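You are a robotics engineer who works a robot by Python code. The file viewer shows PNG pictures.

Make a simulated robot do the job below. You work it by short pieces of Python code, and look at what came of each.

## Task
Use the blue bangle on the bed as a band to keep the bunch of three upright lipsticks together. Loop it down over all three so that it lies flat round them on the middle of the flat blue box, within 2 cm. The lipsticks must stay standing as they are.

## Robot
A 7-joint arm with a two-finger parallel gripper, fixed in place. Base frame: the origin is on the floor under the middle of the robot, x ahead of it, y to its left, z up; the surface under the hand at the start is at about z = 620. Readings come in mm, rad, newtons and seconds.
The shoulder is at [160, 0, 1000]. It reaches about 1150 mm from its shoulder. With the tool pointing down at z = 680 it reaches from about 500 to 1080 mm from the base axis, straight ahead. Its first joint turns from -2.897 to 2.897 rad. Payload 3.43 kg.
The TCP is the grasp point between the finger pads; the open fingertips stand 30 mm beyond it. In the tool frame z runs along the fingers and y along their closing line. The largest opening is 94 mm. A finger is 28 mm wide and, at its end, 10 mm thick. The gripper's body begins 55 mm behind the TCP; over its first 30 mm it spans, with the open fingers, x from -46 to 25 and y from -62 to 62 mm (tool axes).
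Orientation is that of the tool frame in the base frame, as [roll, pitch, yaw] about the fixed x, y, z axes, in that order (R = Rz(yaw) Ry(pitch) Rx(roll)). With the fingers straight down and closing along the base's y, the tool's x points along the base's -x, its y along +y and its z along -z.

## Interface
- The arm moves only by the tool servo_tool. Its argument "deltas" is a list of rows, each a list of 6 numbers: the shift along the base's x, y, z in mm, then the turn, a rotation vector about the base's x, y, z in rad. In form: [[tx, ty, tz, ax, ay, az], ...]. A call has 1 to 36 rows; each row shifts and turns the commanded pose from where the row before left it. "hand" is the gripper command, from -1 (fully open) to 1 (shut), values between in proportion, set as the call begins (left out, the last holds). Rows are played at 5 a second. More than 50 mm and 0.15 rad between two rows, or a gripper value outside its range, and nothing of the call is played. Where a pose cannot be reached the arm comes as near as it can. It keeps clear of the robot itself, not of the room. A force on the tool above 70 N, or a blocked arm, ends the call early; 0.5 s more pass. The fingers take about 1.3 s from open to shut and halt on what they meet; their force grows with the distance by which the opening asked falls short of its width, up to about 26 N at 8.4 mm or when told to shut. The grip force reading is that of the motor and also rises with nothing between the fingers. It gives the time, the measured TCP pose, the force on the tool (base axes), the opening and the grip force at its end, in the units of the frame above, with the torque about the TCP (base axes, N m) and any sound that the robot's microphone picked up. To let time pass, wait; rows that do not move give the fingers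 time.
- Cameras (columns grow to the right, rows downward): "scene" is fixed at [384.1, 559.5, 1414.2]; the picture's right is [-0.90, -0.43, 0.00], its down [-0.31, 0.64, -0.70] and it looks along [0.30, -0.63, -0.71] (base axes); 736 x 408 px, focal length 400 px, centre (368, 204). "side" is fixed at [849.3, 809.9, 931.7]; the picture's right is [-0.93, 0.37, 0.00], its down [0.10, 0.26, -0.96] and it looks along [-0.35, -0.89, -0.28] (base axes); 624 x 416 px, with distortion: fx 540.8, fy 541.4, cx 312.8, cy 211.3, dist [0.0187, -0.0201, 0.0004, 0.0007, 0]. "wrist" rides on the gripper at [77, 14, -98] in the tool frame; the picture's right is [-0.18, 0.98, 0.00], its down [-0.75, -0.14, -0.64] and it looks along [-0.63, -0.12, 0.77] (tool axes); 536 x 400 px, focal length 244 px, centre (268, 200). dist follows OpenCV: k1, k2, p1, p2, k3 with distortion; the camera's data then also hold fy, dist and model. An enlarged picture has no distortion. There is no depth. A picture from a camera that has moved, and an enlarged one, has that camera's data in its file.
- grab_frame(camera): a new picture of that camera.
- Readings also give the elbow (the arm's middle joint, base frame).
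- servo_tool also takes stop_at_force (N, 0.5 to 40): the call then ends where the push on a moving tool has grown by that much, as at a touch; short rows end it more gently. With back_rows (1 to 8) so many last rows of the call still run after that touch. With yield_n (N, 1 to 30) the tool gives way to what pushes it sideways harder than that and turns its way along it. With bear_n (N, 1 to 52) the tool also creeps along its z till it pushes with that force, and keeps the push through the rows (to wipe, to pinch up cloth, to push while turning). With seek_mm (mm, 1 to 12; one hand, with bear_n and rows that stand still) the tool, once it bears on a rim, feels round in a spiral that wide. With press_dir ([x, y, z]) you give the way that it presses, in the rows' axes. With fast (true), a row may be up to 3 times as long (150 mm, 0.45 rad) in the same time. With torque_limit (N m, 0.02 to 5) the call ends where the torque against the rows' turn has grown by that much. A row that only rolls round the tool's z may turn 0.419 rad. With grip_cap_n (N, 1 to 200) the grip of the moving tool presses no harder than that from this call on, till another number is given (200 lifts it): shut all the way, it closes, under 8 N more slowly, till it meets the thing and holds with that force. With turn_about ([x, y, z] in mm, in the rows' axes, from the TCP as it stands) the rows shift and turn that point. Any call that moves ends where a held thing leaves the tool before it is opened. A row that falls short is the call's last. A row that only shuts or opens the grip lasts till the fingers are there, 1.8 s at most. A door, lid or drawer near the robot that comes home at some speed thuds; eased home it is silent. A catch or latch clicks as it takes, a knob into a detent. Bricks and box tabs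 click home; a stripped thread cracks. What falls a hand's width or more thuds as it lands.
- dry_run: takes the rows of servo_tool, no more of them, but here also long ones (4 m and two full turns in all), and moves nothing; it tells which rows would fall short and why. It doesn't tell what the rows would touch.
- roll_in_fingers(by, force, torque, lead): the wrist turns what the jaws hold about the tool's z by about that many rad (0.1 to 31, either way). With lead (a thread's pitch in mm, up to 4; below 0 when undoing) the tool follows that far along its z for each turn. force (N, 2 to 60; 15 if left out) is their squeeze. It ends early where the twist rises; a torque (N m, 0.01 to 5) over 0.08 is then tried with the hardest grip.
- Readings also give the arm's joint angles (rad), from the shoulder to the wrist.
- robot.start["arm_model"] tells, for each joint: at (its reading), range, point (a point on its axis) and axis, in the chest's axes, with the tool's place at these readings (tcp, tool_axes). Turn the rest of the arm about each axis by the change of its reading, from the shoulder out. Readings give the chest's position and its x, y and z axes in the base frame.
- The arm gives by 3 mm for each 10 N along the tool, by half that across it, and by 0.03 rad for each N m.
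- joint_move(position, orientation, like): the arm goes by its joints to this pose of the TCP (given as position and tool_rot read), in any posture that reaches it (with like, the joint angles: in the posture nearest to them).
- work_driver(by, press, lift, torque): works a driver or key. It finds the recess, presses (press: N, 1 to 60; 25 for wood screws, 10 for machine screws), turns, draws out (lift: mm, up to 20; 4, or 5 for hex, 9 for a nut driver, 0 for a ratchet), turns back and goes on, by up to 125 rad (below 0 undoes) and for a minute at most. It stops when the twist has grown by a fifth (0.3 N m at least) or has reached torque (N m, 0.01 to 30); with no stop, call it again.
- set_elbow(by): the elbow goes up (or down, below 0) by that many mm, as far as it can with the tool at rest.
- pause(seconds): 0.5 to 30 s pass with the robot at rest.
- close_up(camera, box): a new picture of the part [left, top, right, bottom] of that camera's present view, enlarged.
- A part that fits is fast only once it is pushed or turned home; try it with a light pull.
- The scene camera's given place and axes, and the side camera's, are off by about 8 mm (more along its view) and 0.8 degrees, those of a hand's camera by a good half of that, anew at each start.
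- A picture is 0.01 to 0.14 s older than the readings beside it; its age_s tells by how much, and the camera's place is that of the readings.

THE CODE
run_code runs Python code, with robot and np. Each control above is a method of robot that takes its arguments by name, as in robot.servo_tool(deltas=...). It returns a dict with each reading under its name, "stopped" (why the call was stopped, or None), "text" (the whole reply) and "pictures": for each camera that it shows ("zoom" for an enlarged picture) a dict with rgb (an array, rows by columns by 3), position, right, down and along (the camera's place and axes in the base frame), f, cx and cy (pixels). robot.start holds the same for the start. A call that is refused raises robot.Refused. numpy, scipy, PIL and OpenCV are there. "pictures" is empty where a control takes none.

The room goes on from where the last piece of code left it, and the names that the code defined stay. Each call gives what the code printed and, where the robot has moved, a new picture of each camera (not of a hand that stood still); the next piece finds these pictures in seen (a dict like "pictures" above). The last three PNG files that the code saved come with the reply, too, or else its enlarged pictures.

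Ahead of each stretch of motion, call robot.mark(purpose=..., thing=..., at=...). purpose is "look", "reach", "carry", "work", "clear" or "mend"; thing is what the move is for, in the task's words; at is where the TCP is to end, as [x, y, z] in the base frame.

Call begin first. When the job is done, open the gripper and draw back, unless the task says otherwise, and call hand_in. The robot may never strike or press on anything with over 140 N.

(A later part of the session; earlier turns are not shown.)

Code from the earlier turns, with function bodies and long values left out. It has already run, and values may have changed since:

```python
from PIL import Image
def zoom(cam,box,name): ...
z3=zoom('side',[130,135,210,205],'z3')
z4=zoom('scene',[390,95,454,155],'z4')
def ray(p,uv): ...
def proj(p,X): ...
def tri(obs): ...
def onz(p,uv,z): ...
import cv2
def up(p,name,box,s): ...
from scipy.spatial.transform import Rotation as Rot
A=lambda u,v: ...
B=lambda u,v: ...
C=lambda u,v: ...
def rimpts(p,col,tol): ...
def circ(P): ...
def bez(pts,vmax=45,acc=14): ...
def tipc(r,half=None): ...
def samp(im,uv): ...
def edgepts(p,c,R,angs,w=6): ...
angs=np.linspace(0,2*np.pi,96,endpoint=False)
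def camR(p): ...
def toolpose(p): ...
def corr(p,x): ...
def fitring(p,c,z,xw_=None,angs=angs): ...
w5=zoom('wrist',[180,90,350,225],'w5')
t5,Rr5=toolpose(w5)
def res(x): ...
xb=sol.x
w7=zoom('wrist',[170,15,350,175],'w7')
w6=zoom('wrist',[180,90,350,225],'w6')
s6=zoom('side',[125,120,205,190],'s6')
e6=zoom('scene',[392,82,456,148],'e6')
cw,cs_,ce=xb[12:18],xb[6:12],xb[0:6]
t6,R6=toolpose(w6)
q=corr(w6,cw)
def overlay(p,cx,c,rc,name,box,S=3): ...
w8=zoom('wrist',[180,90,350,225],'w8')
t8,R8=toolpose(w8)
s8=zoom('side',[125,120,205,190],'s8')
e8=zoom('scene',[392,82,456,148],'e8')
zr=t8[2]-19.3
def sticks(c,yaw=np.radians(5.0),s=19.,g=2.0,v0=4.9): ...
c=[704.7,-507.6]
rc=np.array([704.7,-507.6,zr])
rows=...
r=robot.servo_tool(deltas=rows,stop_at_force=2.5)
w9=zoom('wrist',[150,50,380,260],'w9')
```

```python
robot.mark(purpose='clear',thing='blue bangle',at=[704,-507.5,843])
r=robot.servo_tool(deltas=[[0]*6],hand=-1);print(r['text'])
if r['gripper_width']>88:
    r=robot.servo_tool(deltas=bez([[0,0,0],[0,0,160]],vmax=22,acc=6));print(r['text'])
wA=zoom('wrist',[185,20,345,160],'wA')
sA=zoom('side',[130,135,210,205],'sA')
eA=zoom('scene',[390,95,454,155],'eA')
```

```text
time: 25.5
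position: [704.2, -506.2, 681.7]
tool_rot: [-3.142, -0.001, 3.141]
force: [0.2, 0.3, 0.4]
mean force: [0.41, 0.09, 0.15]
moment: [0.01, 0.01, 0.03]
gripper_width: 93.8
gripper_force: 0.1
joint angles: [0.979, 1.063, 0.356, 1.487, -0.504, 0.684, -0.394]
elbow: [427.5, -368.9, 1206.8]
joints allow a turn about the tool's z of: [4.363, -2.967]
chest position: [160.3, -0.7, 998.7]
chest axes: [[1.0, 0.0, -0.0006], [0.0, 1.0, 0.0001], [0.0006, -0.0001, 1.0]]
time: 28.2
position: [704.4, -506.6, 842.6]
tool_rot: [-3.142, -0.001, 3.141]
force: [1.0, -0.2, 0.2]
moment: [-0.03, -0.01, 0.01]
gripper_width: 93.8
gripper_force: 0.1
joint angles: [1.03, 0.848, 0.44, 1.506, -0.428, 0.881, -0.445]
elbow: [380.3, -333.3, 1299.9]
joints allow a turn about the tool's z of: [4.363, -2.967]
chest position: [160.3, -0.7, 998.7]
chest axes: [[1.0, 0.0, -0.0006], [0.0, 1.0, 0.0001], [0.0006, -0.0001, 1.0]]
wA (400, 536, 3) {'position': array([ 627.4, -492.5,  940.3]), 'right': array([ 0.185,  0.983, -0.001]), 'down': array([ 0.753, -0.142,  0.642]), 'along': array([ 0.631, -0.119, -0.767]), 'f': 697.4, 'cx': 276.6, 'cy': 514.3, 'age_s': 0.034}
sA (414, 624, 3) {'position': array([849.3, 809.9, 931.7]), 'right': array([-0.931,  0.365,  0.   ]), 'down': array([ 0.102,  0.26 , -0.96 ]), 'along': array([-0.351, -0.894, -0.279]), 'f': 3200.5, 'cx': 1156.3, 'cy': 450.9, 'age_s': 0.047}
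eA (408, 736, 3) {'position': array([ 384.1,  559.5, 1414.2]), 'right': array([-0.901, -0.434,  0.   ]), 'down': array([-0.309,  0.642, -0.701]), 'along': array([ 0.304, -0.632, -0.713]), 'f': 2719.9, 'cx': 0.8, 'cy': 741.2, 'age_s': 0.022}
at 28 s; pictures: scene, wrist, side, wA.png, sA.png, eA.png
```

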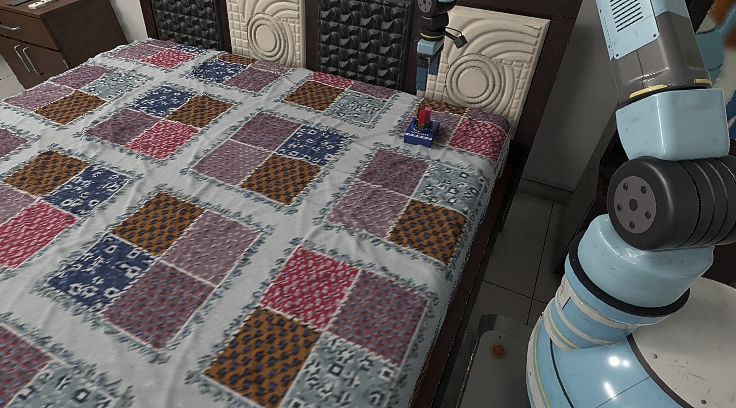

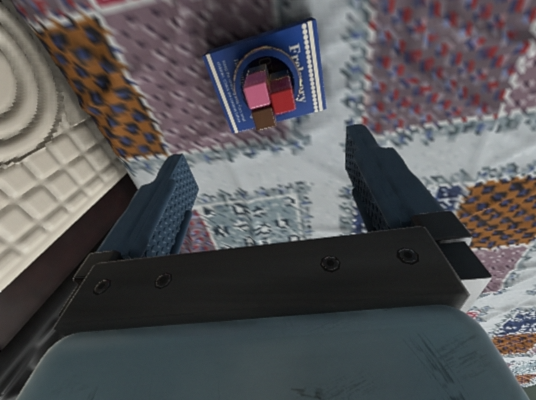

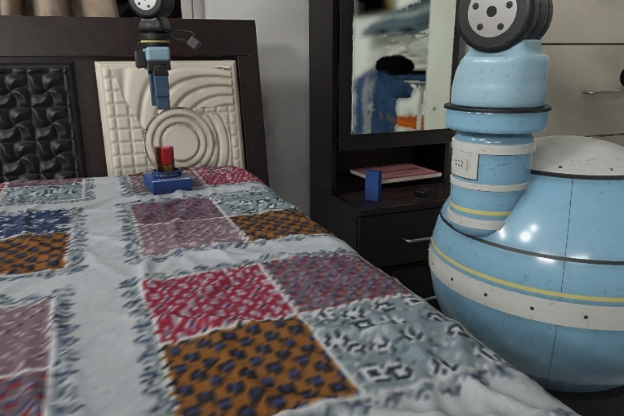

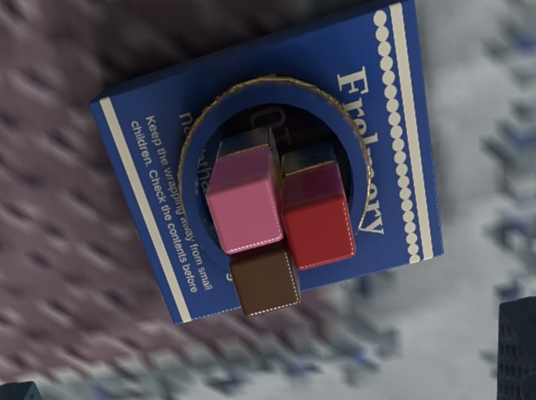

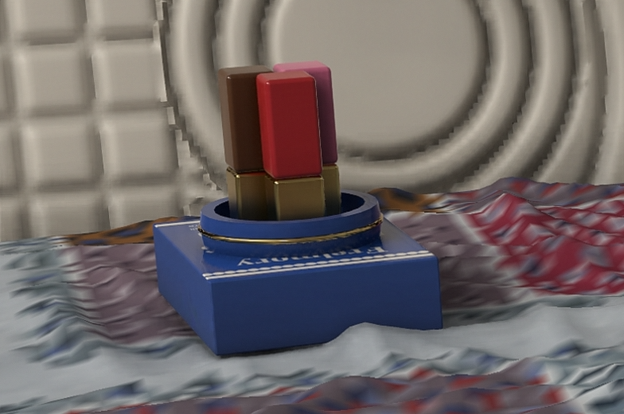

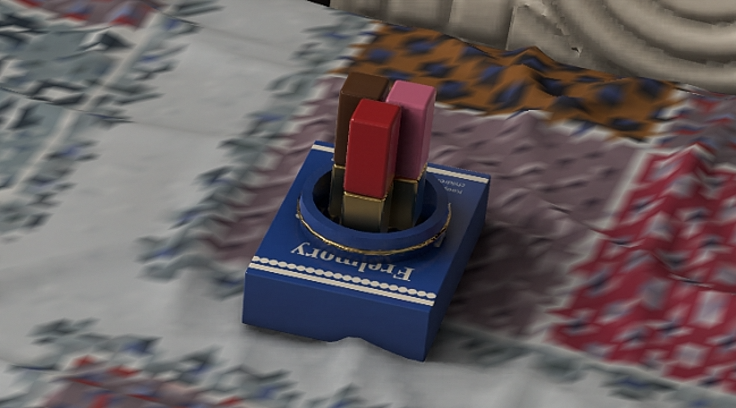

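```python
q=corr(wA,cw)
bc=(onz(q,(90,103),650)+onz(q,(443,253),650))/2
x,s=circ(np.array([onz(q,u,656.5) for u in [(180,178),(188,128),(220,93),(272,77),(320,90),(352,122),(369,165),(366,215)]]))
print('box middle',bc,'bangle',x,s,'offset',np.linalg.norm(bc[:2]-x[:2]))
g=lambda p,b:cv2.cvtColor(p['rgb'],cv2.COLOR_RGB2GRAY)[b[1]:b[3],b[0]:b[2]].astype(np.float32)
print('lipstick shift px',cv2.phaseCorrelate(g(z3,(212,52,352,180)),g(sA,(212,52,352,180))),cv2.phaseCorrelate(g(z4,(325,62,445,158)),g(eA,(325,62,445,158))))
```

```text
box middle [ 705.139 -506.081  650.   ] bangle [ 705.75  -507.987   37.086] 0.5681893046442228 offset 2.001452387014821
lipstick shift px ((-0.10614061852639622, 0.0327824751887249), 0.9731700238771737) ((-0.024199586737999823, 0.010721606709161335), 0.9991285766164462)
at 28 s; pictures: none, as the robot has not moved
```

Request:
hand_in()

```text
Handed in.
```

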